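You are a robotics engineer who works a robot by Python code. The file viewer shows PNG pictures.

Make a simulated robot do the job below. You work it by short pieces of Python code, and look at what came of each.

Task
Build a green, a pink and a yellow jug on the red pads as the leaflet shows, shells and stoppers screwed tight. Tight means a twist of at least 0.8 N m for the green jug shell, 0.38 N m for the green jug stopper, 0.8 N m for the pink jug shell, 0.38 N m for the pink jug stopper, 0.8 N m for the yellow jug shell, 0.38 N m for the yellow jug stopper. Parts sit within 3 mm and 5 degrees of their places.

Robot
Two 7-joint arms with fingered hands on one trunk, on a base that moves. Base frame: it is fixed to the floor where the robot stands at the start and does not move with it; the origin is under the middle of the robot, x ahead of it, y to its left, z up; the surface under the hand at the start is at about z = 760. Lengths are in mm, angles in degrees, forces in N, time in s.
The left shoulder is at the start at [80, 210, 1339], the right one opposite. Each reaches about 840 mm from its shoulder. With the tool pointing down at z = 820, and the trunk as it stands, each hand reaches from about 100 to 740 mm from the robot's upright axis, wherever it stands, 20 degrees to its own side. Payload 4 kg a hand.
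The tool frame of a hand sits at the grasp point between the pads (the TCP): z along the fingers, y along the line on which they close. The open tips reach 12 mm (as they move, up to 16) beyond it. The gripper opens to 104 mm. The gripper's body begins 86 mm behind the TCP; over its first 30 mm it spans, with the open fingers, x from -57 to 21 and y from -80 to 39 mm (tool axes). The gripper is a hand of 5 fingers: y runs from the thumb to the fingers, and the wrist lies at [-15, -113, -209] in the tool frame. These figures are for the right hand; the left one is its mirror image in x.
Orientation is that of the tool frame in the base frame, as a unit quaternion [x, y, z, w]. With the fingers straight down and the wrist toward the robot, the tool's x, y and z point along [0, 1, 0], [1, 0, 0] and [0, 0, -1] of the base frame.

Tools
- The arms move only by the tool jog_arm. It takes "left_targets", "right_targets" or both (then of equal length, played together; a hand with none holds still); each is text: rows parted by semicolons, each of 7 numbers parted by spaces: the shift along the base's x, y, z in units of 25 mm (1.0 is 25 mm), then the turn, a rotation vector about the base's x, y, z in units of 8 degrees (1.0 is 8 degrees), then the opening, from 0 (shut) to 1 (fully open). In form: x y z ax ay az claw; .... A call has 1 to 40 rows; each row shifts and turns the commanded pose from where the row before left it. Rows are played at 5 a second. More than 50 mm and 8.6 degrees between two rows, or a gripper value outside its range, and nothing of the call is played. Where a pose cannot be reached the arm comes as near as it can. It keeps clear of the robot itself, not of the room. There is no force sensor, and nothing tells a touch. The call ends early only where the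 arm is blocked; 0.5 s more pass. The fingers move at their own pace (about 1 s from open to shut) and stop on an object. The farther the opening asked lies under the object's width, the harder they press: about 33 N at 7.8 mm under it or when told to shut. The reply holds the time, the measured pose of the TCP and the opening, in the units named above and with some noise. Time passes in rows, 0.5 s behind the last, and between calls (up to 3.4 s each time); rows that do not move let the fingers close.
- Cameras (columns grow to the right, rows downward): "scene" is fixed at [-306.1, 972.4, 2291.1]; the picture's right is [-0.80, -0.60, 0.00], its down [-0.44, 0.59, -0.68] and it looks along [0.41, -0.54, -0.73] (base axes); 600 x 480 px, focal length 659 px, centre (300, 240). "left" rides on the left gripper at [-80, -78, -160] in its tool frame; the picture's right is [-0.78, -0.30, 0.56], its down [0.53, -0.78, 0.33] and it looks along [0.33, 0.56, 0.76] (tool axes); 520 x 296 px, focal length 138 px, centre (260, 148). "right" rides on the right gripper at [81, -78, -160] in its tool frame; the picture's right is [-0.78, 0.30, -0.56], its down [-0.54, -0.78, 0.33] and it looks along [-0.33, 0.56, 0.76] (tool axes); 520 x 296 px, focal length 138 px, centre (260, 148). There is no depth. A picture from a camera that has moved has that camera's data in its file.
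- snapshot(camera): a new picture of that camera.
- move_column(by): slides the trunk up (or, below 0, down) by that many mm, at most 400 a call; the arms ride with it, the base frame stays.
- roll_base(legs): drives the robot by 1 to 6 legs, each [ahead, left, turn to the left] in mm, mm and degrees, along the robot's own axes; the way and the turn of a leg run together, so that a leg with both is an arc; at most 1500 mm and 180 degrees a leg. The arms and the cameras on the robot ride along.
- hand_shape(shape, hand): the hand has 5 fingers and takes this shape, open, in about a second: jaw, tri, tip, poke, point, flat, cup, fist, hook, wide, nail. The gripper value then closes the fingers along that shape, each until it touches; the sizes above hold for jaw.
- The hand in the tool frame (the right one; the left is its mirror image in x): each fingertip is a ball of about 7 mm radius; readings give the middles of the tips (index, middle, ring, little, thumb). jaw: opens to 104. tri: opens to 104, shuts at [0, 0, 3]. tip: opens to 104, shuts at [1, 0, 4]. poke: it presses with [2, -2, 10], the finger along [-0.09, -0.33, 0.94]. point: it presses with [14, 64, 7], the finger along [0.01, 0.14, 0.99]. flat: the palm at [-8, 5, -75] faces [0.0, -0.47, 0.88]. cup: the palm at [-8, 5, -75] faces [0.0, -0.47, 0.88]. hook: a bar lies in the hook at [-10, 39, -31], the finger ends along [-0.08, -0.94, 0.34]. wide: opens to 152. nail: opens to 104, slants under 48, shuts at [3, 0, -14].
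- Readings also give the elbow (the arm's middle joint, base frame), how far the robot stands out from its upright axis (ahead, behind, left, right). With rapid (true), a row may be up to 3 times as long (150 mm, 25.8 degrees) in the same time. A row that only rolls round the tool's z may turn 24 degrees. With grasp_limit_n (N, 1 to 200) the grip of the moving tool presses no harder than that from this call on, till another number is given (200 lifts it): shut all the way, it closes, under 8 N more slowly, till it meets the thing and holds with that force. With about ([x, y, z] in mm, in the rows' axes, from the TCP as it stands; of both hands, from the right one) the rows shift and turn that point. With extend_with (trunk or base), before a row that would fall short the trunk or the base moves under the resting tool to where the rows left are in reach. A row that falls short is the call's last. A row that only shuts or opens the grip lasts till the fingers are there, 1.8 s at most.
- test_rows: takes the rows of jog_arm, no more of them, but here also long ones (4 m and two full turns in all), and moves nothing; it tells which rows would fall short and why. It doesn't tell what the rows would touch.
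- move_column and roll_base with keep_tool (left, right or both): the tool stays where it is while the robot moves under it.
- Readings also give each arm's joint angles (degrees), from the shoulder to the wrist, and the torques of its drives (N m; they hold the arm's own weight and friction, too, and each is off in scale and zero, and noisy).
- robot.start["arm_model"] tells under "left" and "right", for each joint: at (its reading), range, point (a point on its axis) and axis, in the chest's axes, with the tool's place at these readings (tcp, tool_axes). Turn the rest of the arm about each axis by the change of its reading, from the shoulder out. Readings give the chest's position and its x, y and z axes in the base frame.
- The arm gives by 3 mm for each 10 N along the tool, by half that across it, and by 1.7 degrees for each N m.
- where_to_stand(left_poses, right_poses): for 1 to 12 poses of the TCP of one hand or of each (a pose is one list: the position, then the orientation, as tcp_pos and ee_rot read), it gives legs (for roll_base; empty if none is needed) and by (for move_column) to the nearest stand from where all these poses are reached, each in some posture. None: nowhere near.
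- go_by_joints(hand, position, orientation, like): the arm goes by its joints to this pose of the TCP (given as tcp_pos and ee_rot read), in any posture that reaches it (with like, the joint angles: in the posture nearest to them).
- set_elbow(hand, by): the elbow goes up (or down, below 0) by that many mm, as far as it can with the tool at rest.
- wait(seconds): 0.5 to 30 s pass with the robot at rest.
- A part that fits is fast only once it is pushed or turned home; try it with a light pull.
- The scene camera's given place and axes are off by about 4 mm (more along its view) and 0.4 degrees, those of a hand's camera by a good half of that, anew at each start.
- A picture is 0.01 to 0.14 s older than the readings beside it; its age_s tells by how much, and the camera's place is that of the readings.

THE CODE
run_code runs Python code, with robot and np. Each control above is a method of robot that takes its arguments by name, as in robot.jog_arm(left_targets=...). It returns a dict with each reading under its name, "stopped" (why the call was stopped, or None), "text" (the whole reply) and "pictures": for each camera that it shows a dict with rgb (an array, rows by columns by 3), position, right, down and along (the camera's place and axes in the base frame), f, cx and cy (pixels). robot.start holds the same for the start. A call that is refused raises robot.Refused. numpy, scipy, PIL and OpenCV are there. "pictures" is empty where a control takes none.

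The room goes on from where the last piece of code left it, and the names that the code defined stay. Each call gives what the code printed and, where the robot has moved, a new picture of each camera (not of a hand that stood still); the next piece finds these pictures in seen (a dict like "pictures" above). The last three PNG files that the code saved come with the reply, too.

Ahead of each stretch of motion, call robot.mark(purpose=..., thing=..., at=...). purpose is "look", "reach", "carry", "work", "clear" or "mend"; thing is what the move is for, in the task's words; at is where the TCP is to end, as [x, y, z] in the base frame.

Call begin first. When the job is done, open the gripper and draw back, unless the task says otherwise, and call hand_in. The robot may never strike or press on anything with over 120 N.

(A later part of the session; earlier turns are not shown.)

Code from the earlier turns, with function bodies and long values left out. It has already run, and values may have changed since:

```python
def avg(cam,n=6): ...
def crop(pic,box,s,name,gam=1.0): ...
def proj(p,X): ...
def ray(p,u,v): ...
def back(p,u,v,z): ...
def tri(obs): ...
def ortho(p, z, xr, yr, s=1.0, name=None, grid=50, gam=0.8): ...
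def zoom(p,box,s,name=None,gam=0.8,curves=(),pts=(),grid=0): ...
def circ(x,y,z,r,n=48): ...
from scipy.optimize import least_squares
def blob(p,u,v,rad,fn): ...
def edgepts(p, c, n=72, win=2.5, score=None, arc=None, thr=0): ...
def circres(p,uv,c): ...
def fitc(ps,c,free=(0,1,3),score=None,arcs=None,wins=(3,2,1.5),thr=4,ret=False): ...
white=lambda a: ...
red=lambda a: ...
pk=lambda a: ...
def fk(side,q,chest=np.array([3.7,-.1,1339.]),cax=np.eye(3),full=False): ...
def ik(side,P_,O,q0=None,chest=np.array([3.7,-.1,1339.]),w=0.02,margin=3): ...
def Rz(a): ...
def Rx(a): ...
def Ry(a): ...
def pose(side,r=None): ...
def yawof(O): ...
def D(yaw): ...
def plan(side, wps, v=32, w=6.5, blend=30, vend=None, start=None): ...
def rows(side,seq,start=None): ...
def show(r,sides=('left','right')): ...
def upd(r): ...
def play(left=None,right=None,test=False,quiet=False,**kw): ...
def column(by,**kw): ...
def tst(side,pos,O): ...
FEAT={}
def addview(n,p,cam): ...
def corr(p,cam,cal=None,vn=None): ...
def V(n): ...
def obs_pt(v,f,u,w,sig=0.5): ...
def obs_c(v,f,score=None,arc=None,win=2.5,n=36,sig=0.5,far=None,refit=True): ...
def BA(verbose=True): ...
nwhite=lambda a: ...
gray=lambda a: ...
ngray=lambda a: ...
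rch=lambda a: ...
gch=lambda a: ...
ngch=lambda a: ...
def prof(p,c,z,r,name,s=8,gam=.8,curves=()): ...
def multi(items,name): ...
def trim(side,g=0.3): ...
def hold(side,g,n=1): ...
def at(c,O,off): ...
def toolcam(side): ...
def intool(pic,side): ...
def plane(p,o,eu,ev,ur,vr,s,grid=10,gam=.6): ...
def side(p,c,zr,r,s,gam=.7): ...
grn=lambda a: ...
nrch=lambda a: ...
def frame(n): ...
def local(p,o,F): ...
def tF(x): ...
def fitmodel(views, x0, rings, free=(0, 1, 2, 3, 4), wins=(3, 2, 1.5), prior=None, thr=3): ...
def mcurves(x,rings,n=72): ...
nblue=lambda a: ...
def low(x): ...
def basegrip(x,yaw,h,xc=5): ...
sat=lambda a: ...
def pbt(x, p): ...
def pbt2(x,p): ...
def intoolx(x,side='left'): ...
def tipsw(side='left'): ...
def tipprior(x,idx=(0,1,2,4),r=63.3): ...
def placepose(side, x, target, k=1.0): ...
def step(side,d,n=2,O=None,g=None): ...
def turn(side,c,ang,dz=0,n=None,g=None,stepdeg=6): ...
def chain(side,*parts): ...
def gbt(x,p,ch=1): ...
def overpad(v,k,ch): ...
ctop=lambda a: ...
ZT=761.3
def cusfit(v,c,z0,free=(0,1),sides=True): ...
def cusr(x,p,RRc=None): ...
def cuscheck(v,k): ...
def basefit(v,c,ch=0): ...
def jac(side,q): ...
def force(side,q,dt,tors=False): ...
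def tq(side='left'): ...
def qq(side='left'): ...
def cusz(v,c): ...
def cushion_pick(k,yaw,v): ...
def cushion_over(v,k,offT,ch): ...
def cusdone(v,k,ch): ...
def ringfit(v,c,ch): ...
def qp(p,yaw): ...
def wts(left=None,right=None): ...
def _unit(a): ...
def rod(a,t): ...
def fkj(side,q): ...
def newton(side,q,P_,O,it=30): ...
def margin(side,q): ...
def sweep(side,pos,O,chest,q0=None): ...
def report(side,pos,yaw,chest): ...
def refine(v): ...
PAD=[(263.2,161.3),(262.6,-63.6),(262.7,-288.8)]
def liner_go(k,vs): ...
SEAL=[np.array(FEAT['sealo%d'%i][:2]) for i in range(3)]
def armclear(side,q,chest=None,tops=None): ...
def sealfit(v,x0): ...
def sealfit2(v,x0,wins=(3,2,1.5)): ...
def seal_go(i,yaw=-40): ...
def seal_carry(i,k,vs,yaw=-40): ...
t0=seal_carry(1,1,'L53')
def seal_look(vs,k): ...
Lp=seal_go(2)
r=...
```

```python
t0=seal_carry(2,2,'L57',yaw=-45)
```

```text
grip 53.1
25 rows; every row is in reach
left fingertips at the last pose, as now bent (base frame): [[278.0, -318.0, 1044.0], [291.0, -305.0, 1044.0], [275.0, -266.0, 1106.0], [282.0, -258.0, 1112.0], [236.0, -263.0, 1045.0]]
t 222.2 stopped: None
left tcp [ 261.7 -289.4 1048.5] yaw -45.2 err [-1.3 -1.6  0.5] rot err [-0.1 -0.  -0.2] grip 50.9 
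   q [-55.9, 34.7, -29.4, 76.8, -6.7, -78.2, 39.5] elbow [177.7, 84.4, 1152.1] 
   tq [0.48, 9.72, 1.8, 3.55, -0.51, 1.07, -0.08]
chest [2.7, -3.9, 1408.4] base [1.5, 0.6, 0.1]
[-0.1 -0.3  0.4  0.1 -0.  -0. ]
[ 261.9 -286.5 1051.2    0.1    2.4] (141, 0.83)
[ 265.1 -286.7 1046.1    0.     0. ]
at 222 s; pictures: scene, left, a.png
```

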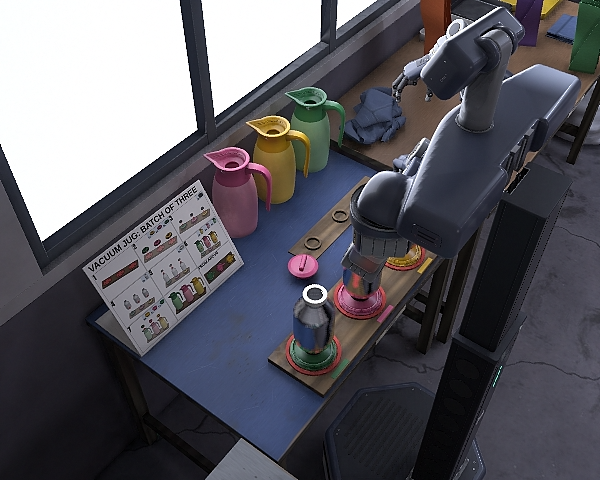

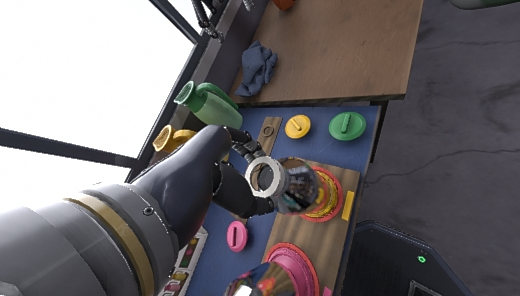

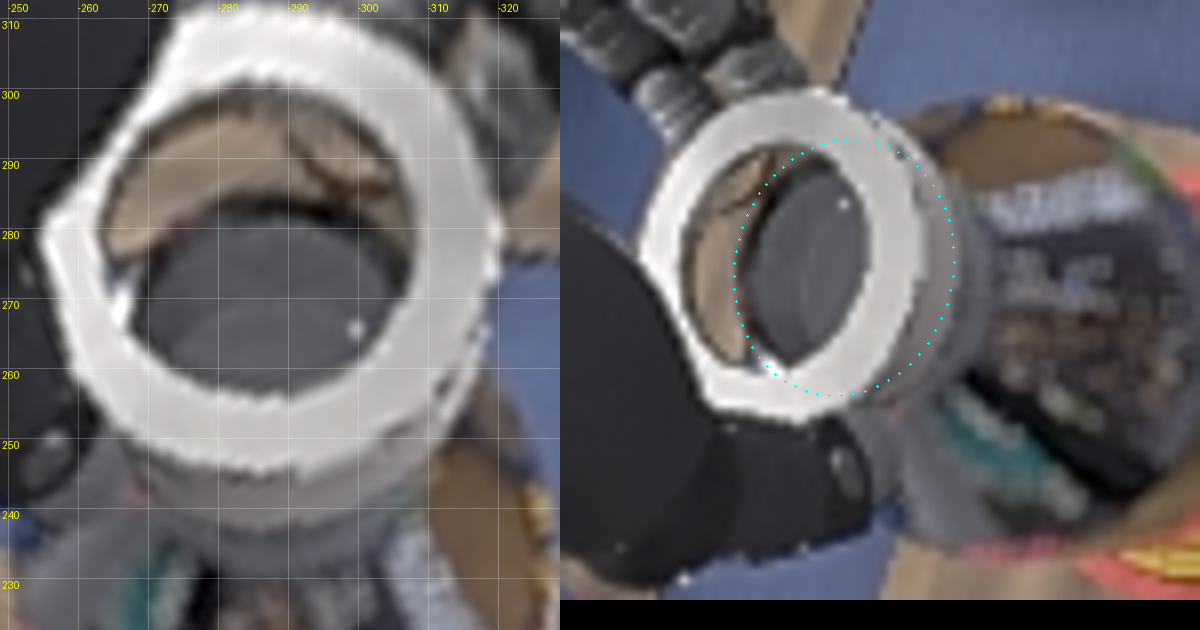

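```python
r=play(chain('left',lambda:step('left',(0.7,-0.6,-6),2),lambda:step('left',(0,0,-12),5)))
seal_look('L58',2)
```

```text
t 224.0 stopped: None
left tcp [ 262.4 -290.2 1030.1] yaw -45.2 err [-1.3 -1.8  0.1] rot err [-0.1 -0.  -0.2] grip 50.9 
   q [-56.0, 33.7, -29.6, 74.5, -7.4, -75.2, 40.4] elbow [172.2, 91.8, 1149.6] 
   tq [0.22, 9.93, 1.82, 4.2, -0.46, 1.01, -0.06]
chest [2.6, -4.0, 1408.3] base [1.5, 0.6, 0.1]
[ 0.9 -1.  -1.7]
[ 260.6 -288.4 1033.9    1.8    2.7] (143, 0.8)
at 224 s; pictures: scene, left, a.png
```

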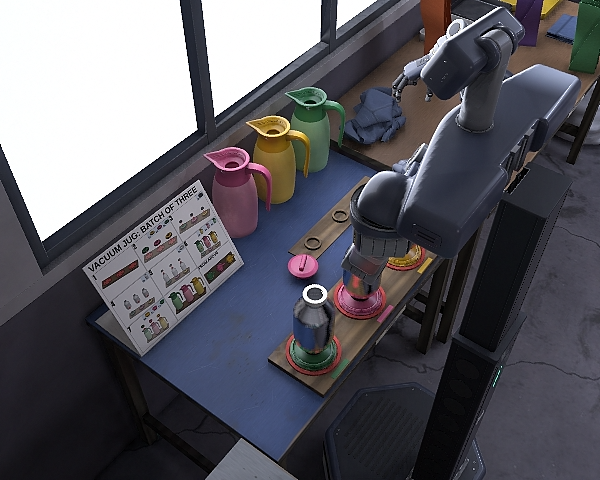

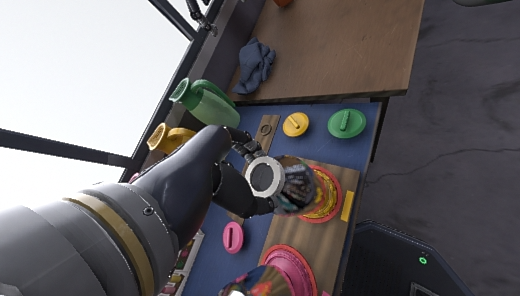

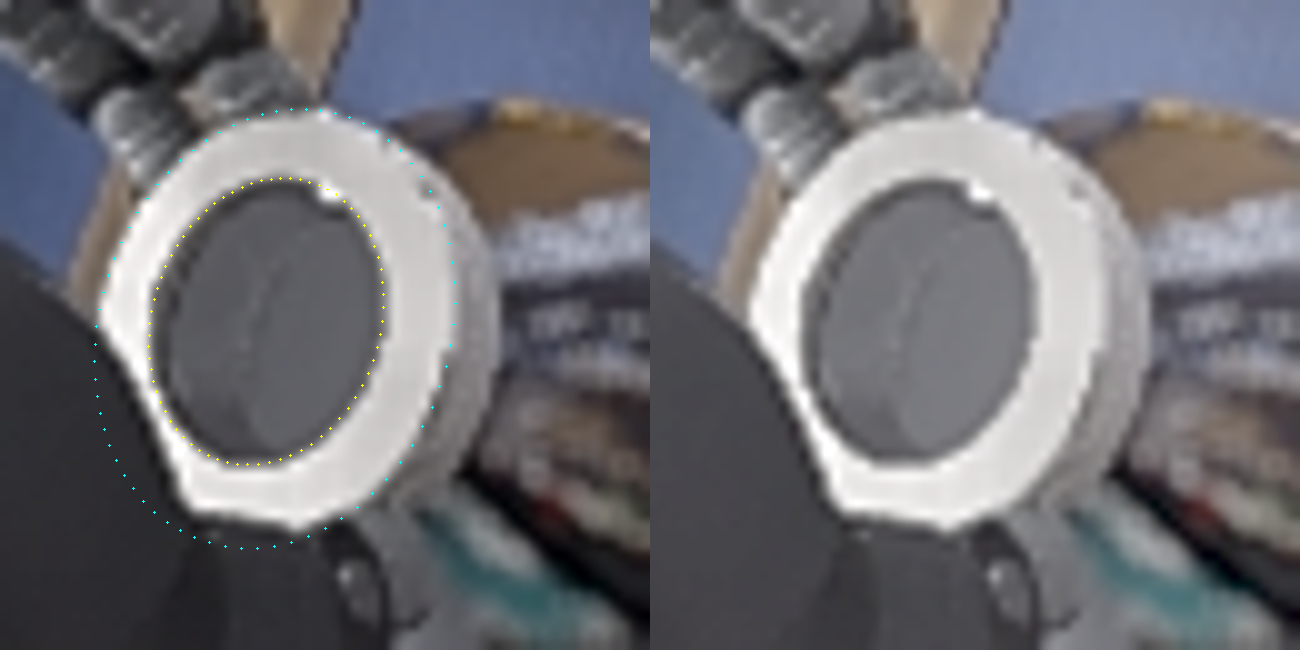

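```python
robot.mark(purpose="work",thing="seal for the yellow jug",at=[262,-290,1027])
r=play(step('left',(0.3,0.5,-8),3))
seal_look('L59',2)
```

```text
t 225.0 stopped: None
left tcp [ 262.9 -290.1 1027.3] yaw -45.1 err [-1.1 -2.2  5.3] rot err [-0.3 -0.1 -0.1] grip 51.2 
   q [-55.8, 33.4, -29.6, 74.0, -7.5, -74.1, 40.5] elbow [174.4, 92.8, 1146.7] 
   tq [0.92, 6.63, 1.58, 1.49, 0.06, -0.09, -0.25]
chest [1.6, -2.7, 1408.8] base [1.5, 0.6, 0.1]
[ 1.  -3.6  4.2]
[ 262.1 -288.8 1032.1    1.4    1.9] (139, 0.83)
at 225 s; pictures: scene, a.png
```

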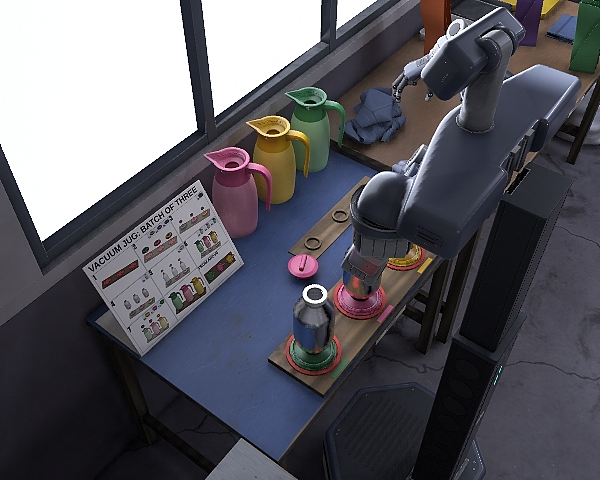

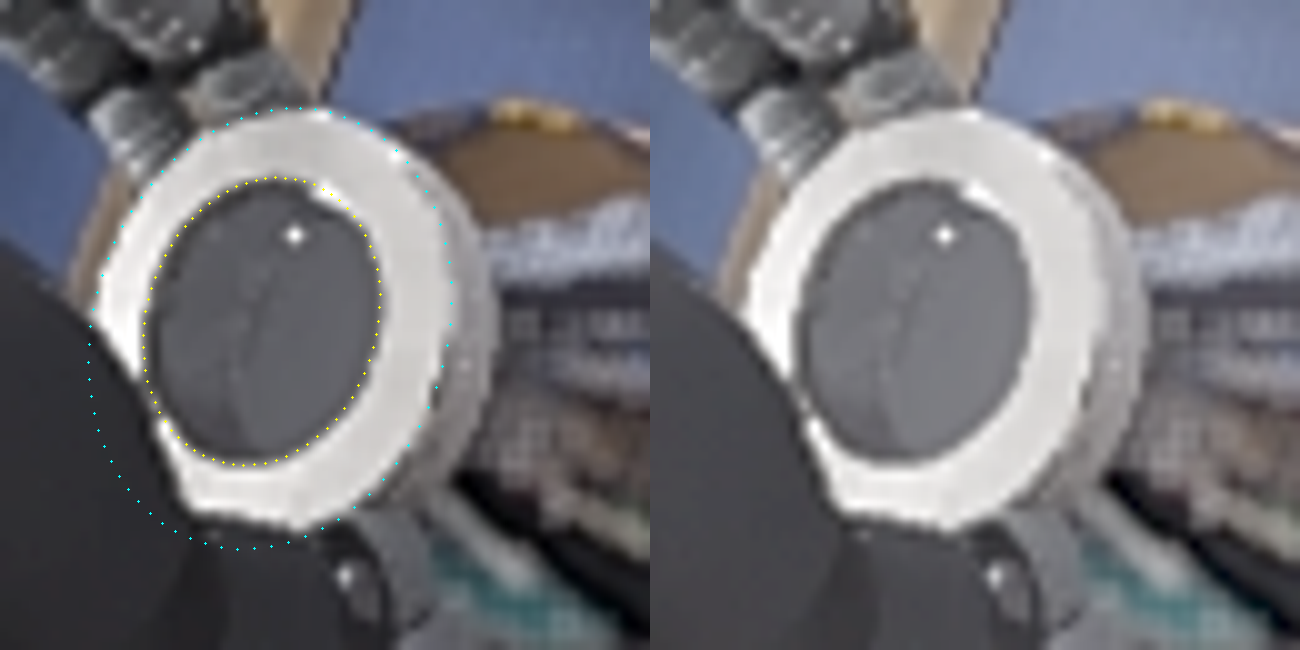

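```python
robot.mark(purpose="clear",thing="seal for the yellow jug",at=[263,-290,1070])
r=play(chain('left',lambda:step('left',(0,0,5),1),lambda:hold('left',0.76,1)),quiet=True)
addview('S20',avg('scene',16),'scene')
zoom(V('S20'),(195,75,365,245),6,'a.png',grid=10)
multi([zoom(V('R12'),(180,0,360,180),4),zoom(V('R15'),(180,0,360,180),4)],'b.png')
multi([zoom(V('L53'),(150,10,300,160),4),zoom(V('L48'),(170,0,320,150),4)],'c.png')
print({k:np.round(v,1) for k,v in FEAT.items()})
```

```text
{'sealo0': array([552.8, 228.2, 772.2,  30.1]), 'seali0': array([552.7, 228.2, 772.3,  19.2]), 'sealo1': array([552.1, 130.2, 772.3,  30.1]), 'seali1': array([552.1, 130.2, 772.3,  19.1]), 'sealo2': array([552.2,  46.4, 772.2,  30.1]), 'seali2': array([552.2,  46.4, 772.2,  19. ]), 'pad0': array([261.8, 161.2, 786.5,  75.1]), 'pad1': array([262.1, -63.9, 786.5,  75. ]), 'pad2': array([ 262.4, -288.8,  786.4,   75.1]), 'bc': array([348.9, 250.5, 776.4]), 'lc': array([622.7,  26.9, 766. ]), 'hc': array([547.3, -95.1, 763. ]), 'bc2': array([ 349.7, -378.5,  776.4]), 'sp': array([ 828.7,  -55.3, 1034.5]), 'sy': array([ 829.8, -249.5, 1034.5]), 'sg': array([ 829.4, -445.4, 1034.5]), 'pin0a': array([293.4, 193.3, 786. ]), 'pin0b': array([293.1, 130.3, 785.1]), 'bcb': array([348.9, 250.5, 762.1]), 'cus0': array([440, 225, 781,  28]), 'cus1': array([406, 133, 781,  28]), 'cus2': array([451,  49, 781,  28]), 'gri': array([383.9, 363.3, 779.2,  54.6]), 'pri': array([537. , 348.5, 779.2,  54.5]), 'yri': array([236.5, 371.3, 779.2,  54.6]), 'gbi': array([383.9, 363.3, 789.7,  20.4]), 'pbi': array([537.1, 348.5, 789.8,  20.5]), 'ybi': array([236.5, 371.3, 789.8,  20.5])}
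at 227 s; pictures: scene, left, a.png, b.png, c.png
```

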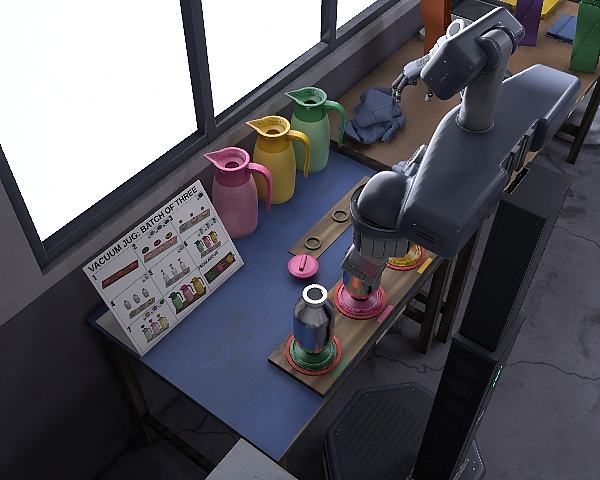

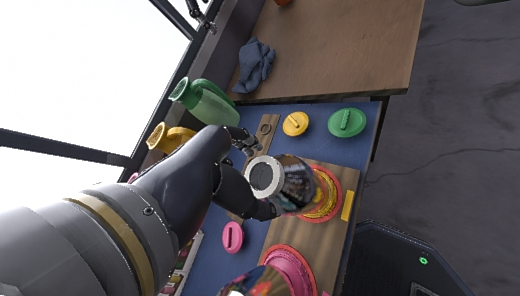

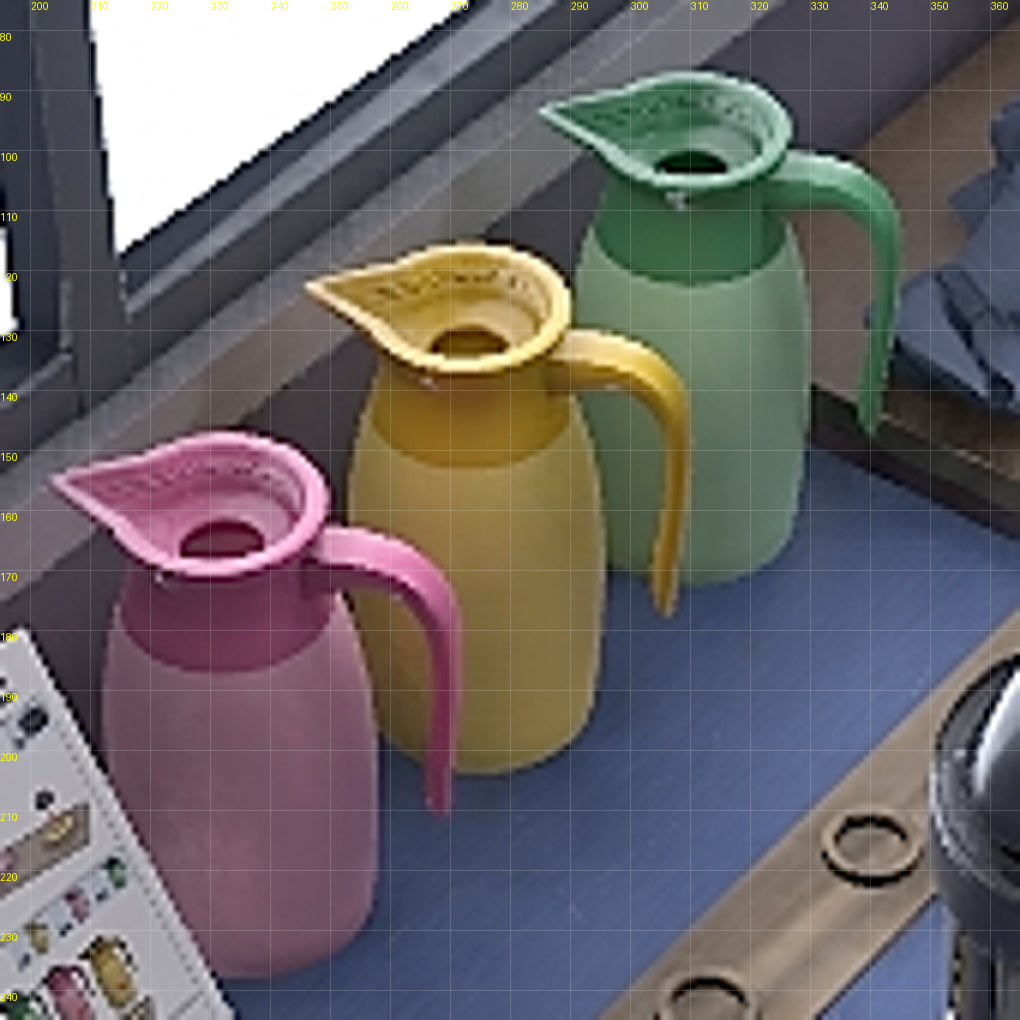

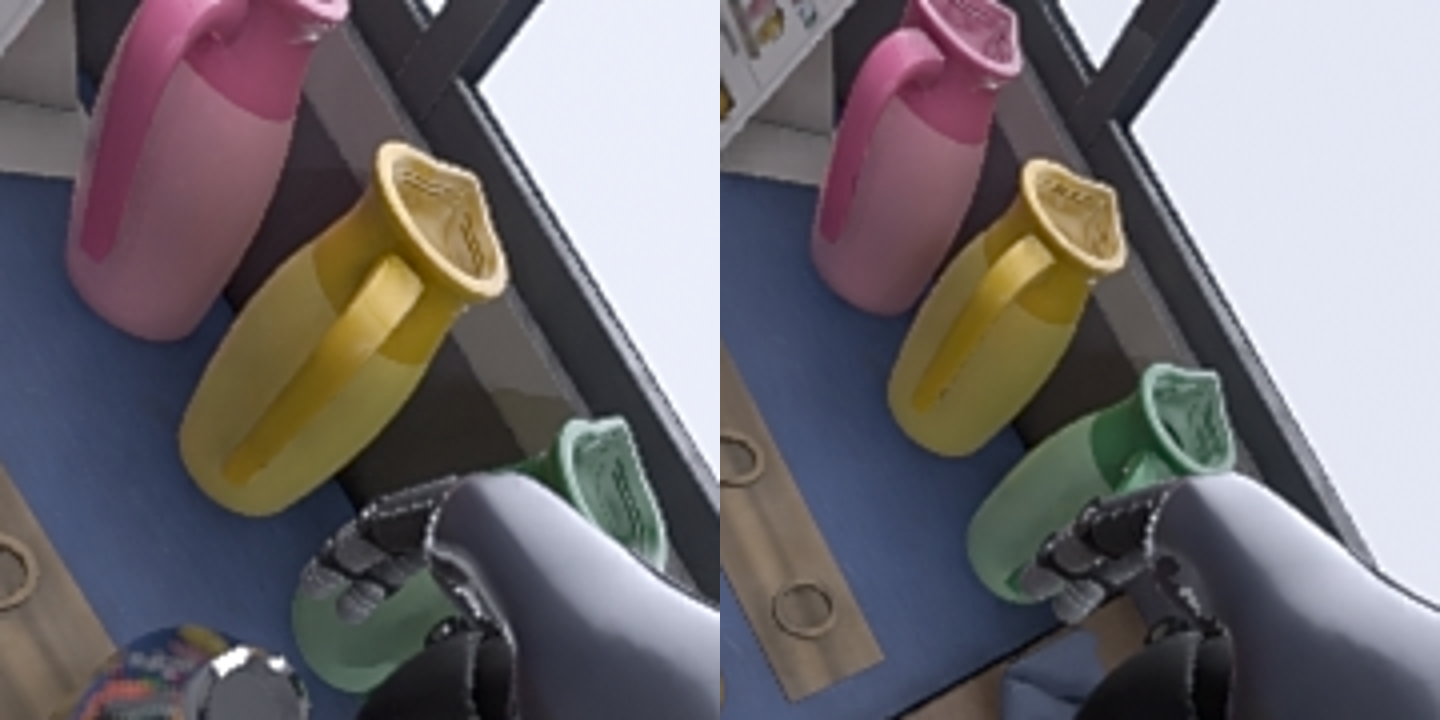

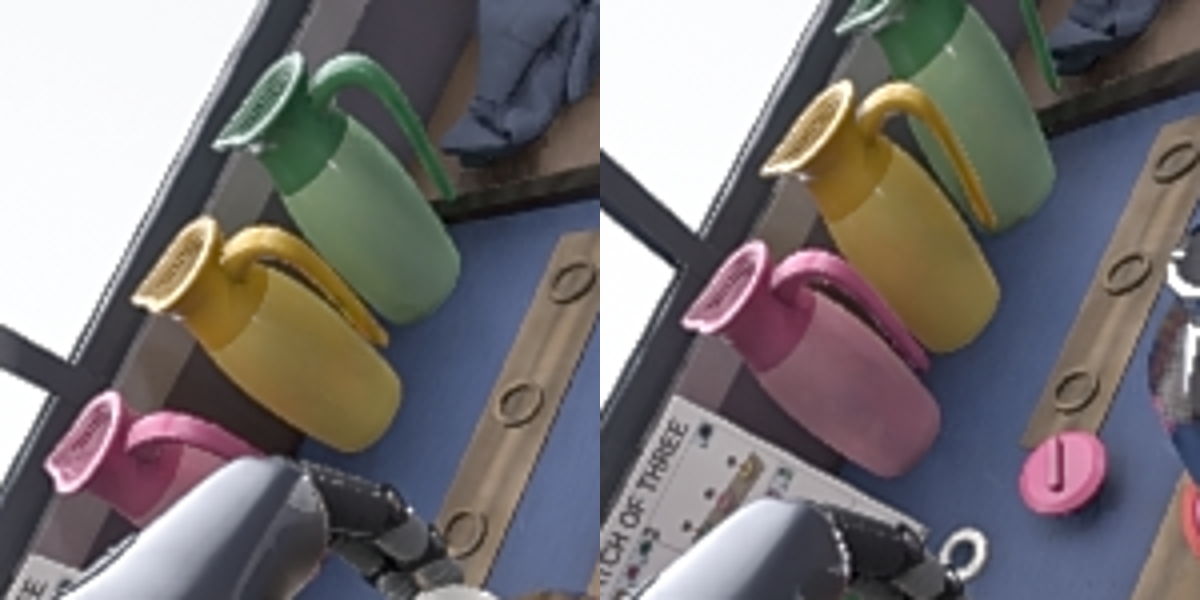

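```python
SH=[np.array([742,-470.]),np.array([742,-87.]),np.array([742,-278.])]  # green,pink,yellow
S=V('S20')
ims=[ortho(S,1036,(c[0]-140,c[0]+110),(c[1]-90,c[1]+70),3,grid=20) for c in (SH[1],SH[2],SH[0])]
multi(ims,'a.png')
ims=[side(S,c,(700,1090),140,2) for c in (SH[1],SH[2])]
multi(ims,'b.png')
```

```text
at 227 s; pictures: a.png, b.png
```

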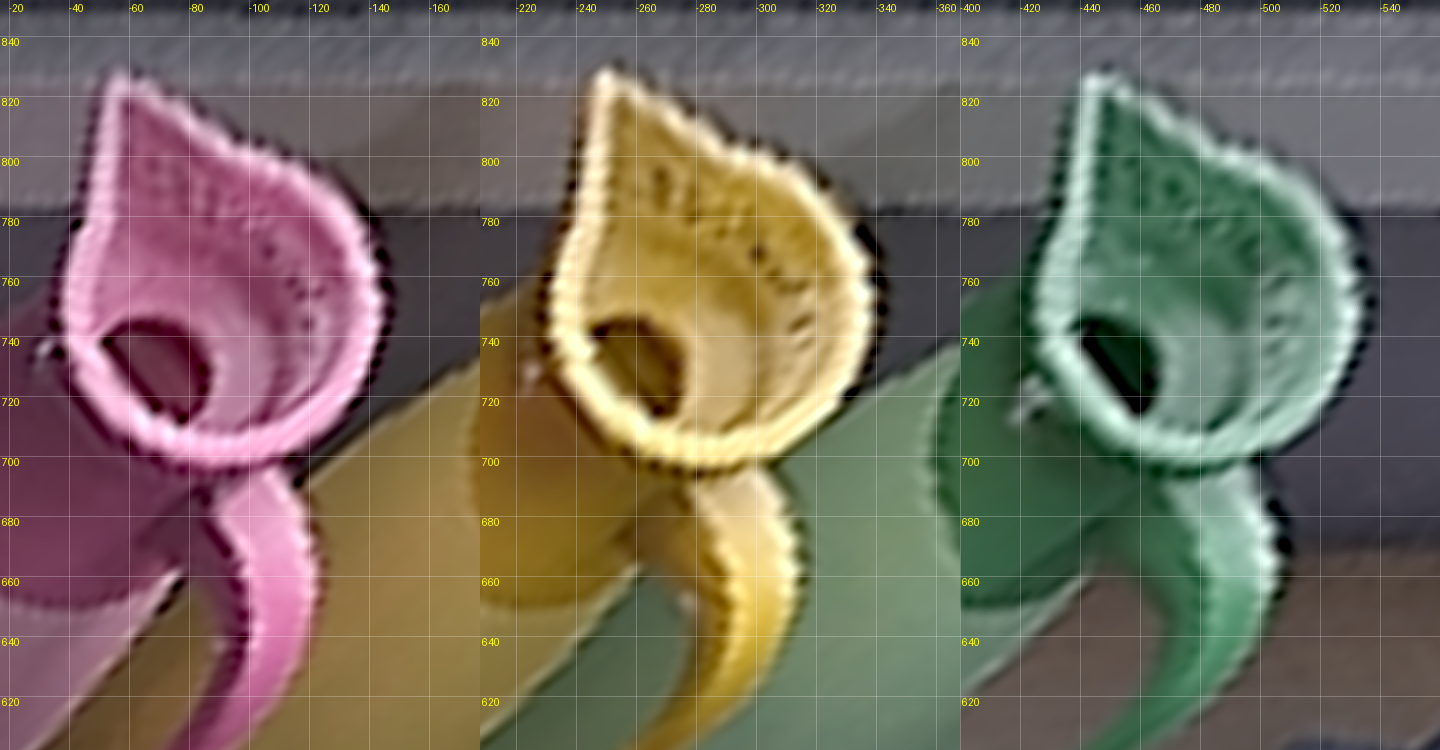

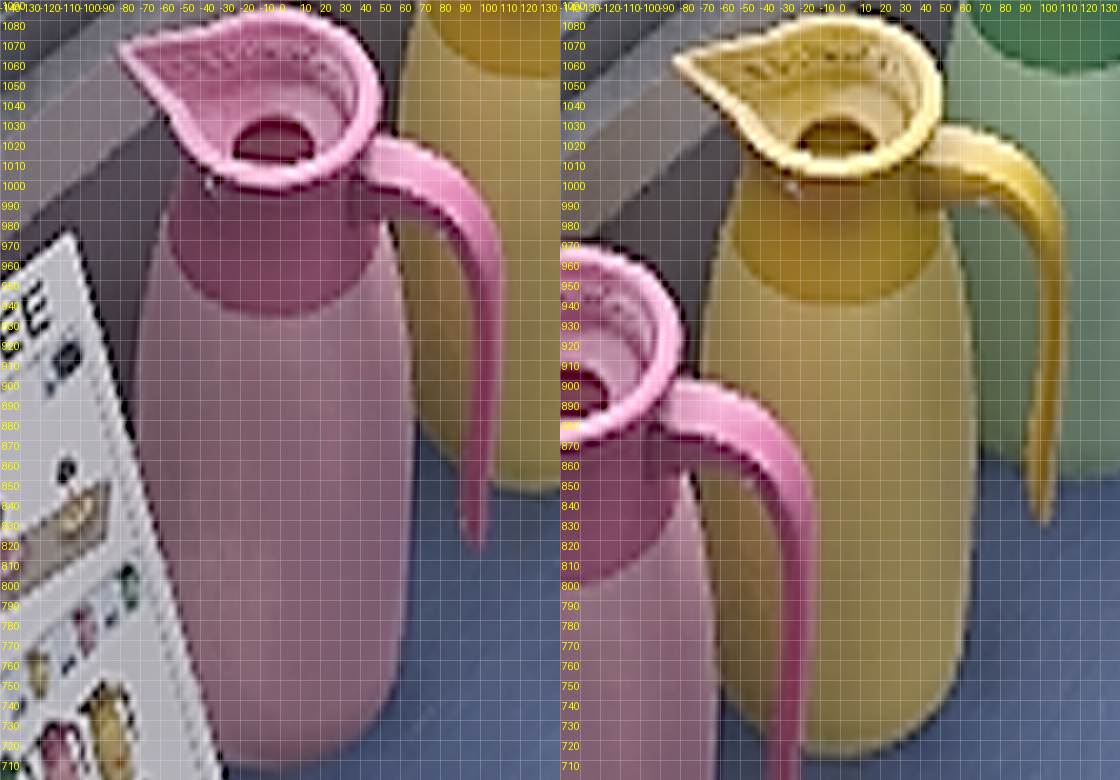

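```python
SH=[np.array([750,-479.]),np.array([750,-91.]),np.array([749,-285.])]
use={'S20':{0:'bcr',1:'cr',2:'bcr'},'R12':{1:'bc',2:'bcr'},'R15':{1:'bcr',2:'bcr'},'L53':{0:'bcr',2:'bcr'},'L48':{1:'bcr',2:'bcr'},'R14':{1:'bcr'},'R11':{1:'r'},'L57':{0:'bcr'},'L49':{1:'bcr',2:'bcr'},'R13':{2:'bcr'}}
par=np.r_[np.concatenate(SH),62,982,52,1035,52]
def shring(par,k,t):
    c=par[2*k:2*k+2]
    return {'b':(*c,ZT+1,par[6]),'c':(*c,par[7],par[8]),'r':(*c,par[9],par[10])}[t]
def arcs_for(p,c,t):
    a=np.degrees(np.arctan2(p['position'][1]-c[1],p['position'][0]-c[0]))
    if t=='b': ang=np.linspace(a-45,a+45,30)
    elif t=='c': ang=np.linspace(a-60,a+60,40); ang=ang[np.abs((ang-205+180)%360-180)>(32 if abs((a-205+180)%360-180)<40 else 10)]
    else:
        ang=np.r_[np.linspace(a+80,a+280,50)] ; ang=ang[np.abs((ang-25+180)%360-180)>50]; ang=ang[np.abs((ang-205+180)%360-180)>20]
    return ang
def edges_at(p,c,ang,win):
    out=[]
    for a in ang:
        e=edgepts(p,c,n=1,win=win,arc=(a,a),thr=6)
        if len(e): out.append(e[0])
    return np.array(out).reshape(-1,2)
for win in (2.5,1.5,1.2):
    E=[]
    for v,d in use.items():
        p=V(v)
        for k,ts in d.items():
            for t in ts:
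                c=shring(par,k,t); e=edges_at(p,c,arcs_for(p,c,t),win)
                if len(e)>3: E.append((v,k,t,e,p,p['f']/np.linalg.norm(p['position']-c[:3])))
    def fun(x): return np.concatenate([circres(p,e,shring(x,k,t))*s for v,k,t,e,p,s in E])
    r=least_squares(fun,par,loss='cauchy',f_scale=.4); par=r.x; print(np.round(par,1),len(r.fun),np.median(abs(r.fun)))
cv_=[circ(*shring(par,k,t),60) for k in range(3) for t in 'bcr']
zoom(V('S20'),(195,75,365,245),6,'a.png',curves=cv_)
multi([zoom(V('R12'),(180,0,360,180),4,curves=cv_),zoom(V('L53'),(150,10,300,160),4.8,curves=cv_)],'b.png')
```

```text
[ 752.6 -482.2  752.5  -92.3  751.9 -287.2   65.3  970.9   54.2 1033.7   53.1] 926 0.18778531102390078
[ 752.5 -482.1  752.2  -91.9  751.8 -287.1   65.2  967.9   51.8 1033.7   53.2] 1309 0.18176591504173428
[ 752.5 -482.2  752.1  -92.   751.7 -287.1   65.2  967.9   51.6 1033.7   53.2] 1309 0.18150364944233568
at 227 s; pictures: a.png, b.png
```

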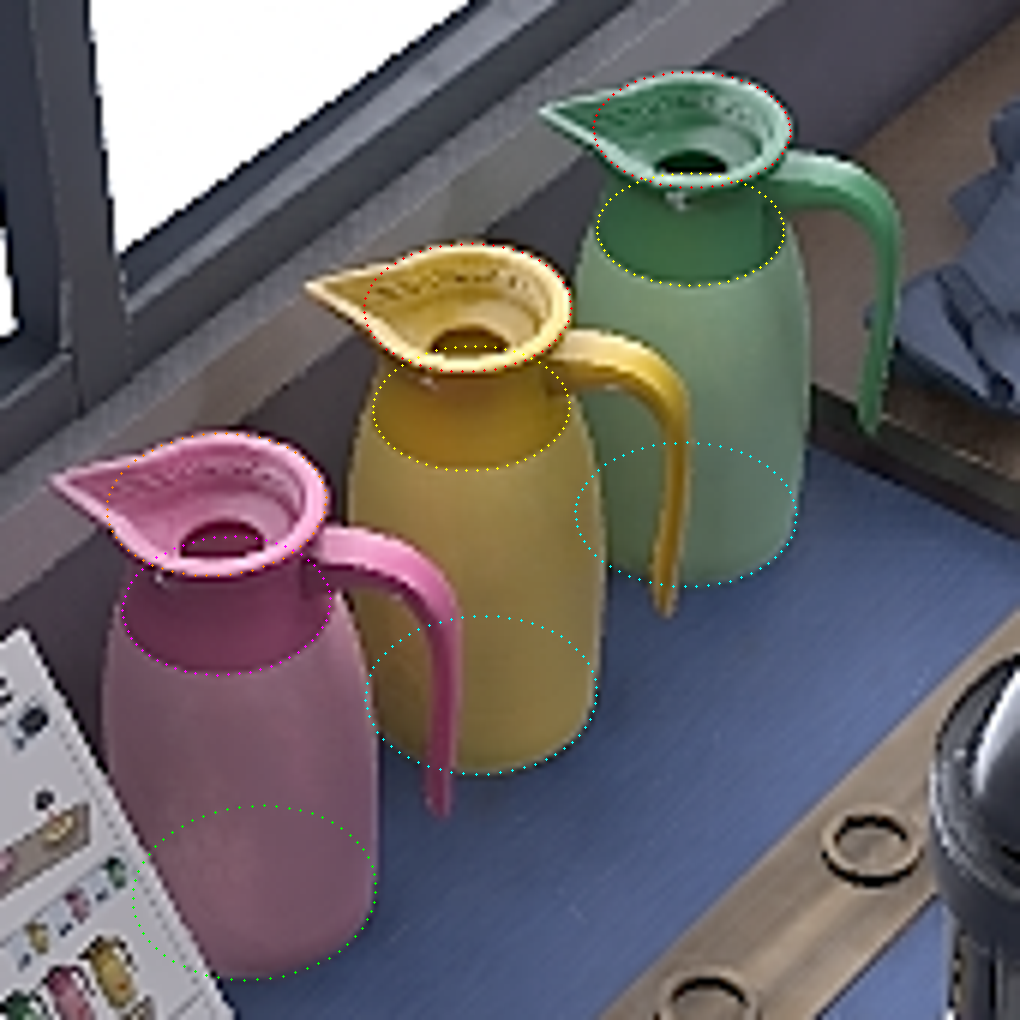

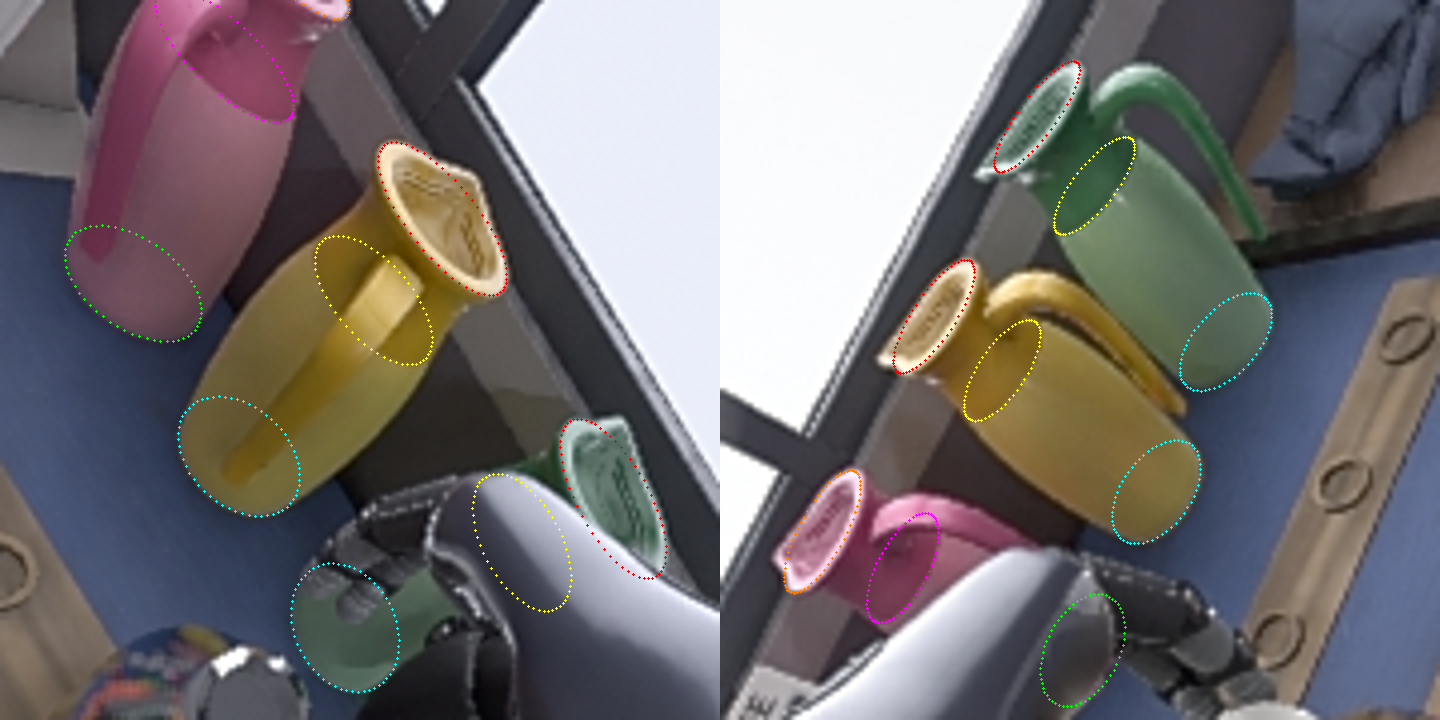

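```python
SH=[par[0:2].copy(),par[2:4].copy(),par[4:6].copy()]
for v in ('R13','R14','L53','L49','L15','L20','R2','R3'):
    print(v,np.round(V(v)['position']), np.round(proj(V(v),np.array([[*SH[k],1000] for k in range(3)]))).tolist())
multi([side(V('R13'),SH[2],(930,1060),80,5,gam=.8),side(V('L55'),SH[0],(930,1060),130,3.5,gam=.8)],'a.png')
multi([side(V('L21'),SH[0],(740,1060),130,2.5,gam=.8),side(V('L56'),SH[1],(740,1060),130,2.5,gam=.8)],'b.png')
```

```text
R13 [ 399. -434. 1128.] [[337.0, 123.0], [250.0, -20.0], [294.0, 52.0]]
R14 [ 159. -260. 1198.] [[359.0, 152.0], [308.0, 66.0], [334.0, 109.0]]
L53 [ 151.  -79. 1209.] [[222.0, 42.0], [180.0, 125.0], [202.0, 82.0]]
L49 [ 150.  146. 1193.] [[243.0, -5.0], [202.0, 72.0], [224.0, 32.0]]
L15 [ 151. -254.  972.] [[82.0, 103.0], [-40.0, 283.0], [35.0, 172.0]]
L20 [ 153. -257.  999.] [[92.0, 108.0], [-12.0, 279.0], [52.0, 175.0]]
R2 [ 338. -359. 1426.] [[242.0, 109.0], [129.0, 41.0], [195.0, 81.0]]
R3 [ 395. -143. 1175.] [[381.0, 242.0], [306.0, 109.0], [343.0, 174.0]]
at 227 s; pictures: a.png, b.png
```

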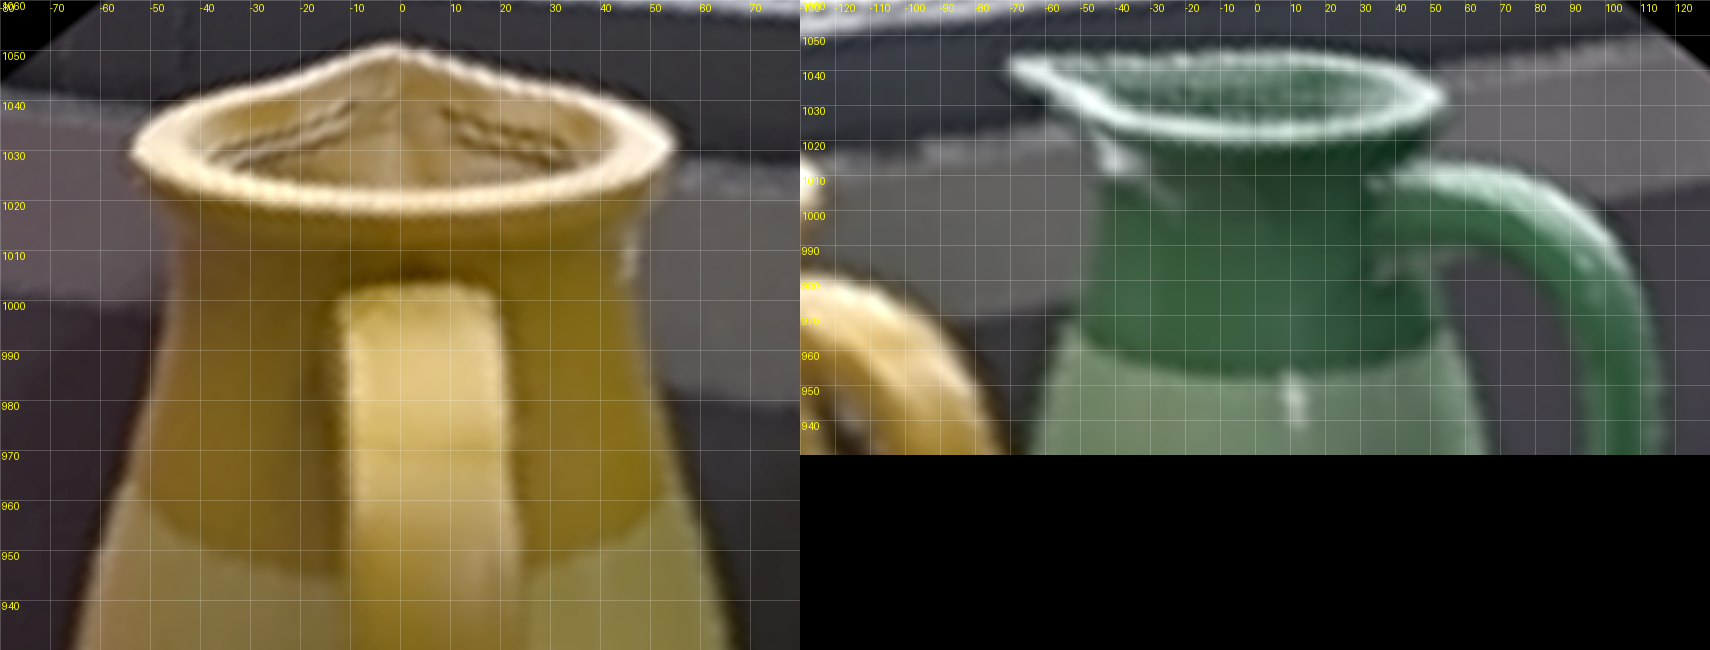

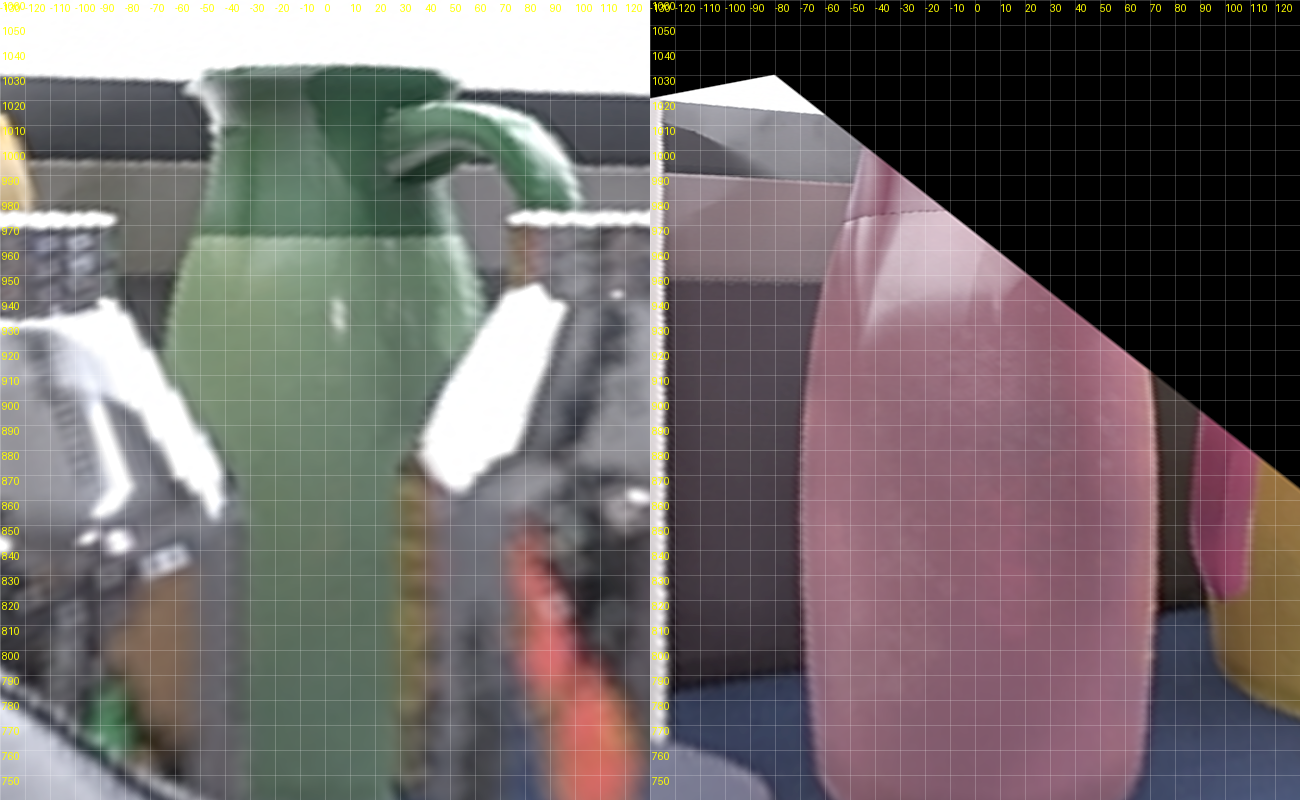

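```python
import time
def bestm(side,pos,yaw,chest):
    o=[a for a in sweep(side,pos,D(yaw),np.array(chest,float))]
    if not o: return -99,None
    b=max(o,key=lambda a:a[2][0]); return b[2][0],b
t_=time.time()
CHM=[1.5,.6,1462]
for y in (-289,-64,161):
  for x in (263,330,400,470):
    print((x,y),[ (yaw,int(bestm('right',(x,y,1300),yaw,CHM)[0])) for yaw in (-60,-30,0,30,60,90,120)])
    if time.time()-t_>100: break
```

```text
(263, -289) [(-60, -1), (-30, -6), (0, -1), (30, 7), (60, 6), (90, 10), (120, 17)]
(330, -289) [(-60, 11), (-30, 4), (0, 8), (30, 14), (60, 17), (90, 20), (120, 20)]
(400, -289) [(-60, 25), (-30, 18), (0, 20), (30, 25), (60, 25), (90, 28), (120, 18)]
(470, -289) [(-60, 40), (-30, 32), (0, 33), (30, 34), (60, 35), (90, 28), (120, 16)]
(263, -64) [(-60, -1), (-30, 4), (0, 4), (30, 0), (60, 4), (90, 15), (120, 26)]
(330, -64) [(-60, 9), (-30, 10), (0, 12), (30, 10), (60, 16), (90, 28), (120, 33)]
(400, -64) [(-60, 19), (-30, 19), (0, 22), (30, 23), (60, 31), (90, 38), (120, 30)]
(470, -64) [(-60, 29), (-30, 29), (0, 31), (30, 37), (60, 41), (90, 38), (120, 27)]
(263, 161) [(-60, 6), (-30, 8), (0, 12), (30, 21), (60, 34), (90, 40), (120, 40)]
(330, 161) [(-60, 9), (-30, 9), (0, 16), (30, 25), (60, 37), (90, 42), (120, 38)]
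(400, 161) [(-60, 21), (-30, 16), (0, 20), (30, 30), (60, 40), (90, 42), (120, 35)]
(470, 161) [(-60, 18), (-30, 26), (0, 27), (30, 35), (60, 41), (90, 40), (120, 31)]
at 227 s; pictures: none, as the robot has not moved
```

```python
def rng(side,pos,yaw,chest,thr=4):
    o=[a for a in sweep(side,pos,D(yaw),np.array(chest,float)) if a[2][0]>thr]
    if not o: return 'none'
    b=max(o,key=lambda a:a[2][0]); low=min(o,key=lambda a:a[3][2])
    return 'best m%3.0f(J%d) el %s q %s | low m%2.0f el %s q %s'%(*b[2],np.round(b[3]),np.round(b[1]),low[2][0],np.round(low[3]),np.round(low[1]))
for pos,yaw in (((263,-289,1300),60),((263,-289,1300),90),((330,-289,1300),60),((400,-289,1300),30),((263,-64,1300),90),((263,161,1300),60),((263,161,1300),30)):
    print('R',pos,yaw,rng('right',pos,yaw,CHM))
for pos,yaw in (((263,-289,1300),-60),((263,-289,1300),-30),((263,-64,1300),-60),((263,-64,1300),-90),((263,161,1300),-90)):
    print('L',pos,yaw,rng('left',pos,yaw,CHM))
for ch in (1300,1380,1462):
  for k in range(3):
    print(ch,k,'R',[(yaw,int(bestm('right',(*SH[k],1016),yaw,[1.5,.6,ch])[0])) for yaw in (-35,-50,-65,90,115)],'L',[(yaw,int(bestm('left',(*SH[k],1016),yaw,[1.5,.6,ch])[0])) for yaw in (-35,-50,-65)])
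```

```text
R (263, -289, 1300) 60 best m  6(J1) el [  16. -453. 1296.] q [ 101.   59.  -55.  126.  108. -106.  -34.] | low m 4 el [  32. -445. 1279.] q [  98.   55.  -51.  126.  106. -111.  -33.]
R (263, -289, 1300) 90 best m 10(J6) el [  32. -489. 1360.] q [  96.   72.  -66.  117.  120. -105.  -61.] | low m 6 el [  44. -482. 1338.] q [  94.   68.  -62.  117.  118. -109.  -58.]
R (330, -289, 1300) 60 best m 17(J6) el [  64. -477. 1325.] q [ 90.  65. -59. 116. 102. -98. -34.] | low m 4 el [ 103. -445. 1276.] q [  81.   54.  -47.  116.   95. -111.  -32.]
R (400, -289, 1300) 30 best m 25(J1) el [  99. -481. 1332.] q [ 82.  66. -61. 117.  82. -89.  -4.] | low m 6 el [ 155. -417. 1258.] q [  66.   50.  -40.  117.   68. -109.   -9.]
R (263, -64, 1300) 90 best m 15(J4) el [ 206. -466. 1557.] q [ 59. 109. -84. 132. 123. -47. -24.] | low m 8 el [ 256. -351. 1265.] q [  35.   51.  -48.  132.   88. -107.   -8.]
R (263, 161, 1300) 60 best m 34(J2) el [ 379. -195. 1459.] q [ -7.  90. -79. 112.  63. -80.  59.] | low m 4 el [  47.   15. 1266.] q [ -95.   52.   40.  112.  -30. -111.  -26.]
R (263, 161, 1300) 30 best m 22(J2) el [ 364. -140. 1526.] q [-18. 102. -89. 108.  66. -92.  96.] | low m 4 el [  55.   -1. 1248.] q [ -94.   48.   26.  108.  -46. -111.    7.]
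L (263, -289, 1300) -60 best m 35(J2) el [ 350.   81. 1452.] q [-29.  89. -79.  84.  58. -78.  53.] | low m13 el [ 161.   -8. 1272.] q [ -69.   55.   -1.   84.   -5. -102.    8.]
L (263, -289, 1300) -30 best m 25(J6) el [ 324.   40. 1499.] q [-38.  97. -89.  78.  60. -90.  86.] | low m 9 el [ 131.  -26. 1283.] q [ -77.   57.   -0.   78.  -27. -106.   33.]
L (263, -64, 1300) -60 best m 18(J4) el [ 357.  266. 1364.] q [  8.  72. -67. 129.  59. -96.  48.] | low m 4 el [ 322.  215. 1286.] q [  -2.   56.  -53.  129.   48. -111.   36.]
L (263, -64, 1300) -90 best m 26(J4) el [ 341.  289. 1338.] q [ 13.  67. -63. 121.  76. -88.   8.] | low m 7 el [ 300.  215. 1259.] q [  -2.   50.  -42.  121.   63. -108.    1.]
L (263, 161, 1300) -90 best m 17(J4) el [  82.  500. 1539.] q [ 85. 105. -83. 130. 135. -61. -54.] | low m 8 el [ 163.  436. 1284.] q [  66.   56.  -53.  130.  106. -107.  -27.]
1300 0 R [(-35, -99), (-50, -99), (-65, -99), (90, -99), (115, -99)] L [(-35, -99), (-50, -99), (-65, -99)]
1300 1 R [(-35, -99), (-50, -99), (-65, -99), (90, -99), (115, -99)] L [(-35, -99), (-50, -99), (-65, -99)]
1300 2 R [(-35, 22), (-50, 8), (-65, -99), (90, -99), (115, -99)] L [(-35, -99), (-50, -99), (-65, -99)]
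1380 0 R [(-35, -99), (-50, -99), (-65, -99), (90, -99), (115, -99)] L [(-35, -99), (-50, -99), (-65, -99)]
1380 1 R [(-35, -99), (-50, -99), (-65, -99), (90, -99), (115, -99)] L [(-35, -99), (-50, -99), (-65, -99)]
1380 2 R [(-35, 9), (-50, -99), (-65, -99), (90, -99), (115, -99)] L [(-35, -99), (-50, -99), (-65, -99)]
1462 0 R [(-35, -99), (-50, -99), (-65, -99), (90, -99), (115, -99)] L [(-35, -99), (-50, -99), (-65, -99)]
1462 1 R [(-35, -99), (-50, -99), (-65, -99), (90, -99), (115, -99)] L [(-35, -99), (-50, -99), (-65, -99)]
1462 2 R [(-35, -99), (-50, -99), (-65, -99), (90, -99), (115, -99)] L [(-35, -99), (-50, -99), (-65, -99)]
at 227 s; pictures: none, as the robot has not moved
```

```python
S=V('S20')
zoom(S,(60,200,600,480),2.6,'a.png',gam=.5)
multi([zoom(V('L53'),(300,0,520,296),3,gam=.45),zoom(V('R14'),(0,0,220,296),3,gam=.45)],'b.png')
print(wts(right=[((*SH[2],1016),-35),((*SH[2],1060),-35)]))
print(wts(right=[((*SH[0],1016),-35)]))
print(wts(right=[((*SH[1],1016),-35)]))
for k in range(3):
    print(k,wts(right=[((*SH[k],1016),-35),((*PAD[k],1300),60),((*PAD[k],1045),60),((*PAD[k],1045),-60)]))
```

```text
legs: [[150.0, 0.0, 0.0]] by: 0.0
legs: [[150.0, -75.0, 0.0]] by: 0.0
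legs: [[150.0, 75.0, 0.0]] by: 0.0
0 legs: [[75.0, -75.0, 0.0], [0.0, 0.0, 30.0]] by: -100.0
1 legs: None by: None
2 legs: None by: None
at 227 s; pictures: scene, a.png, b.png
```

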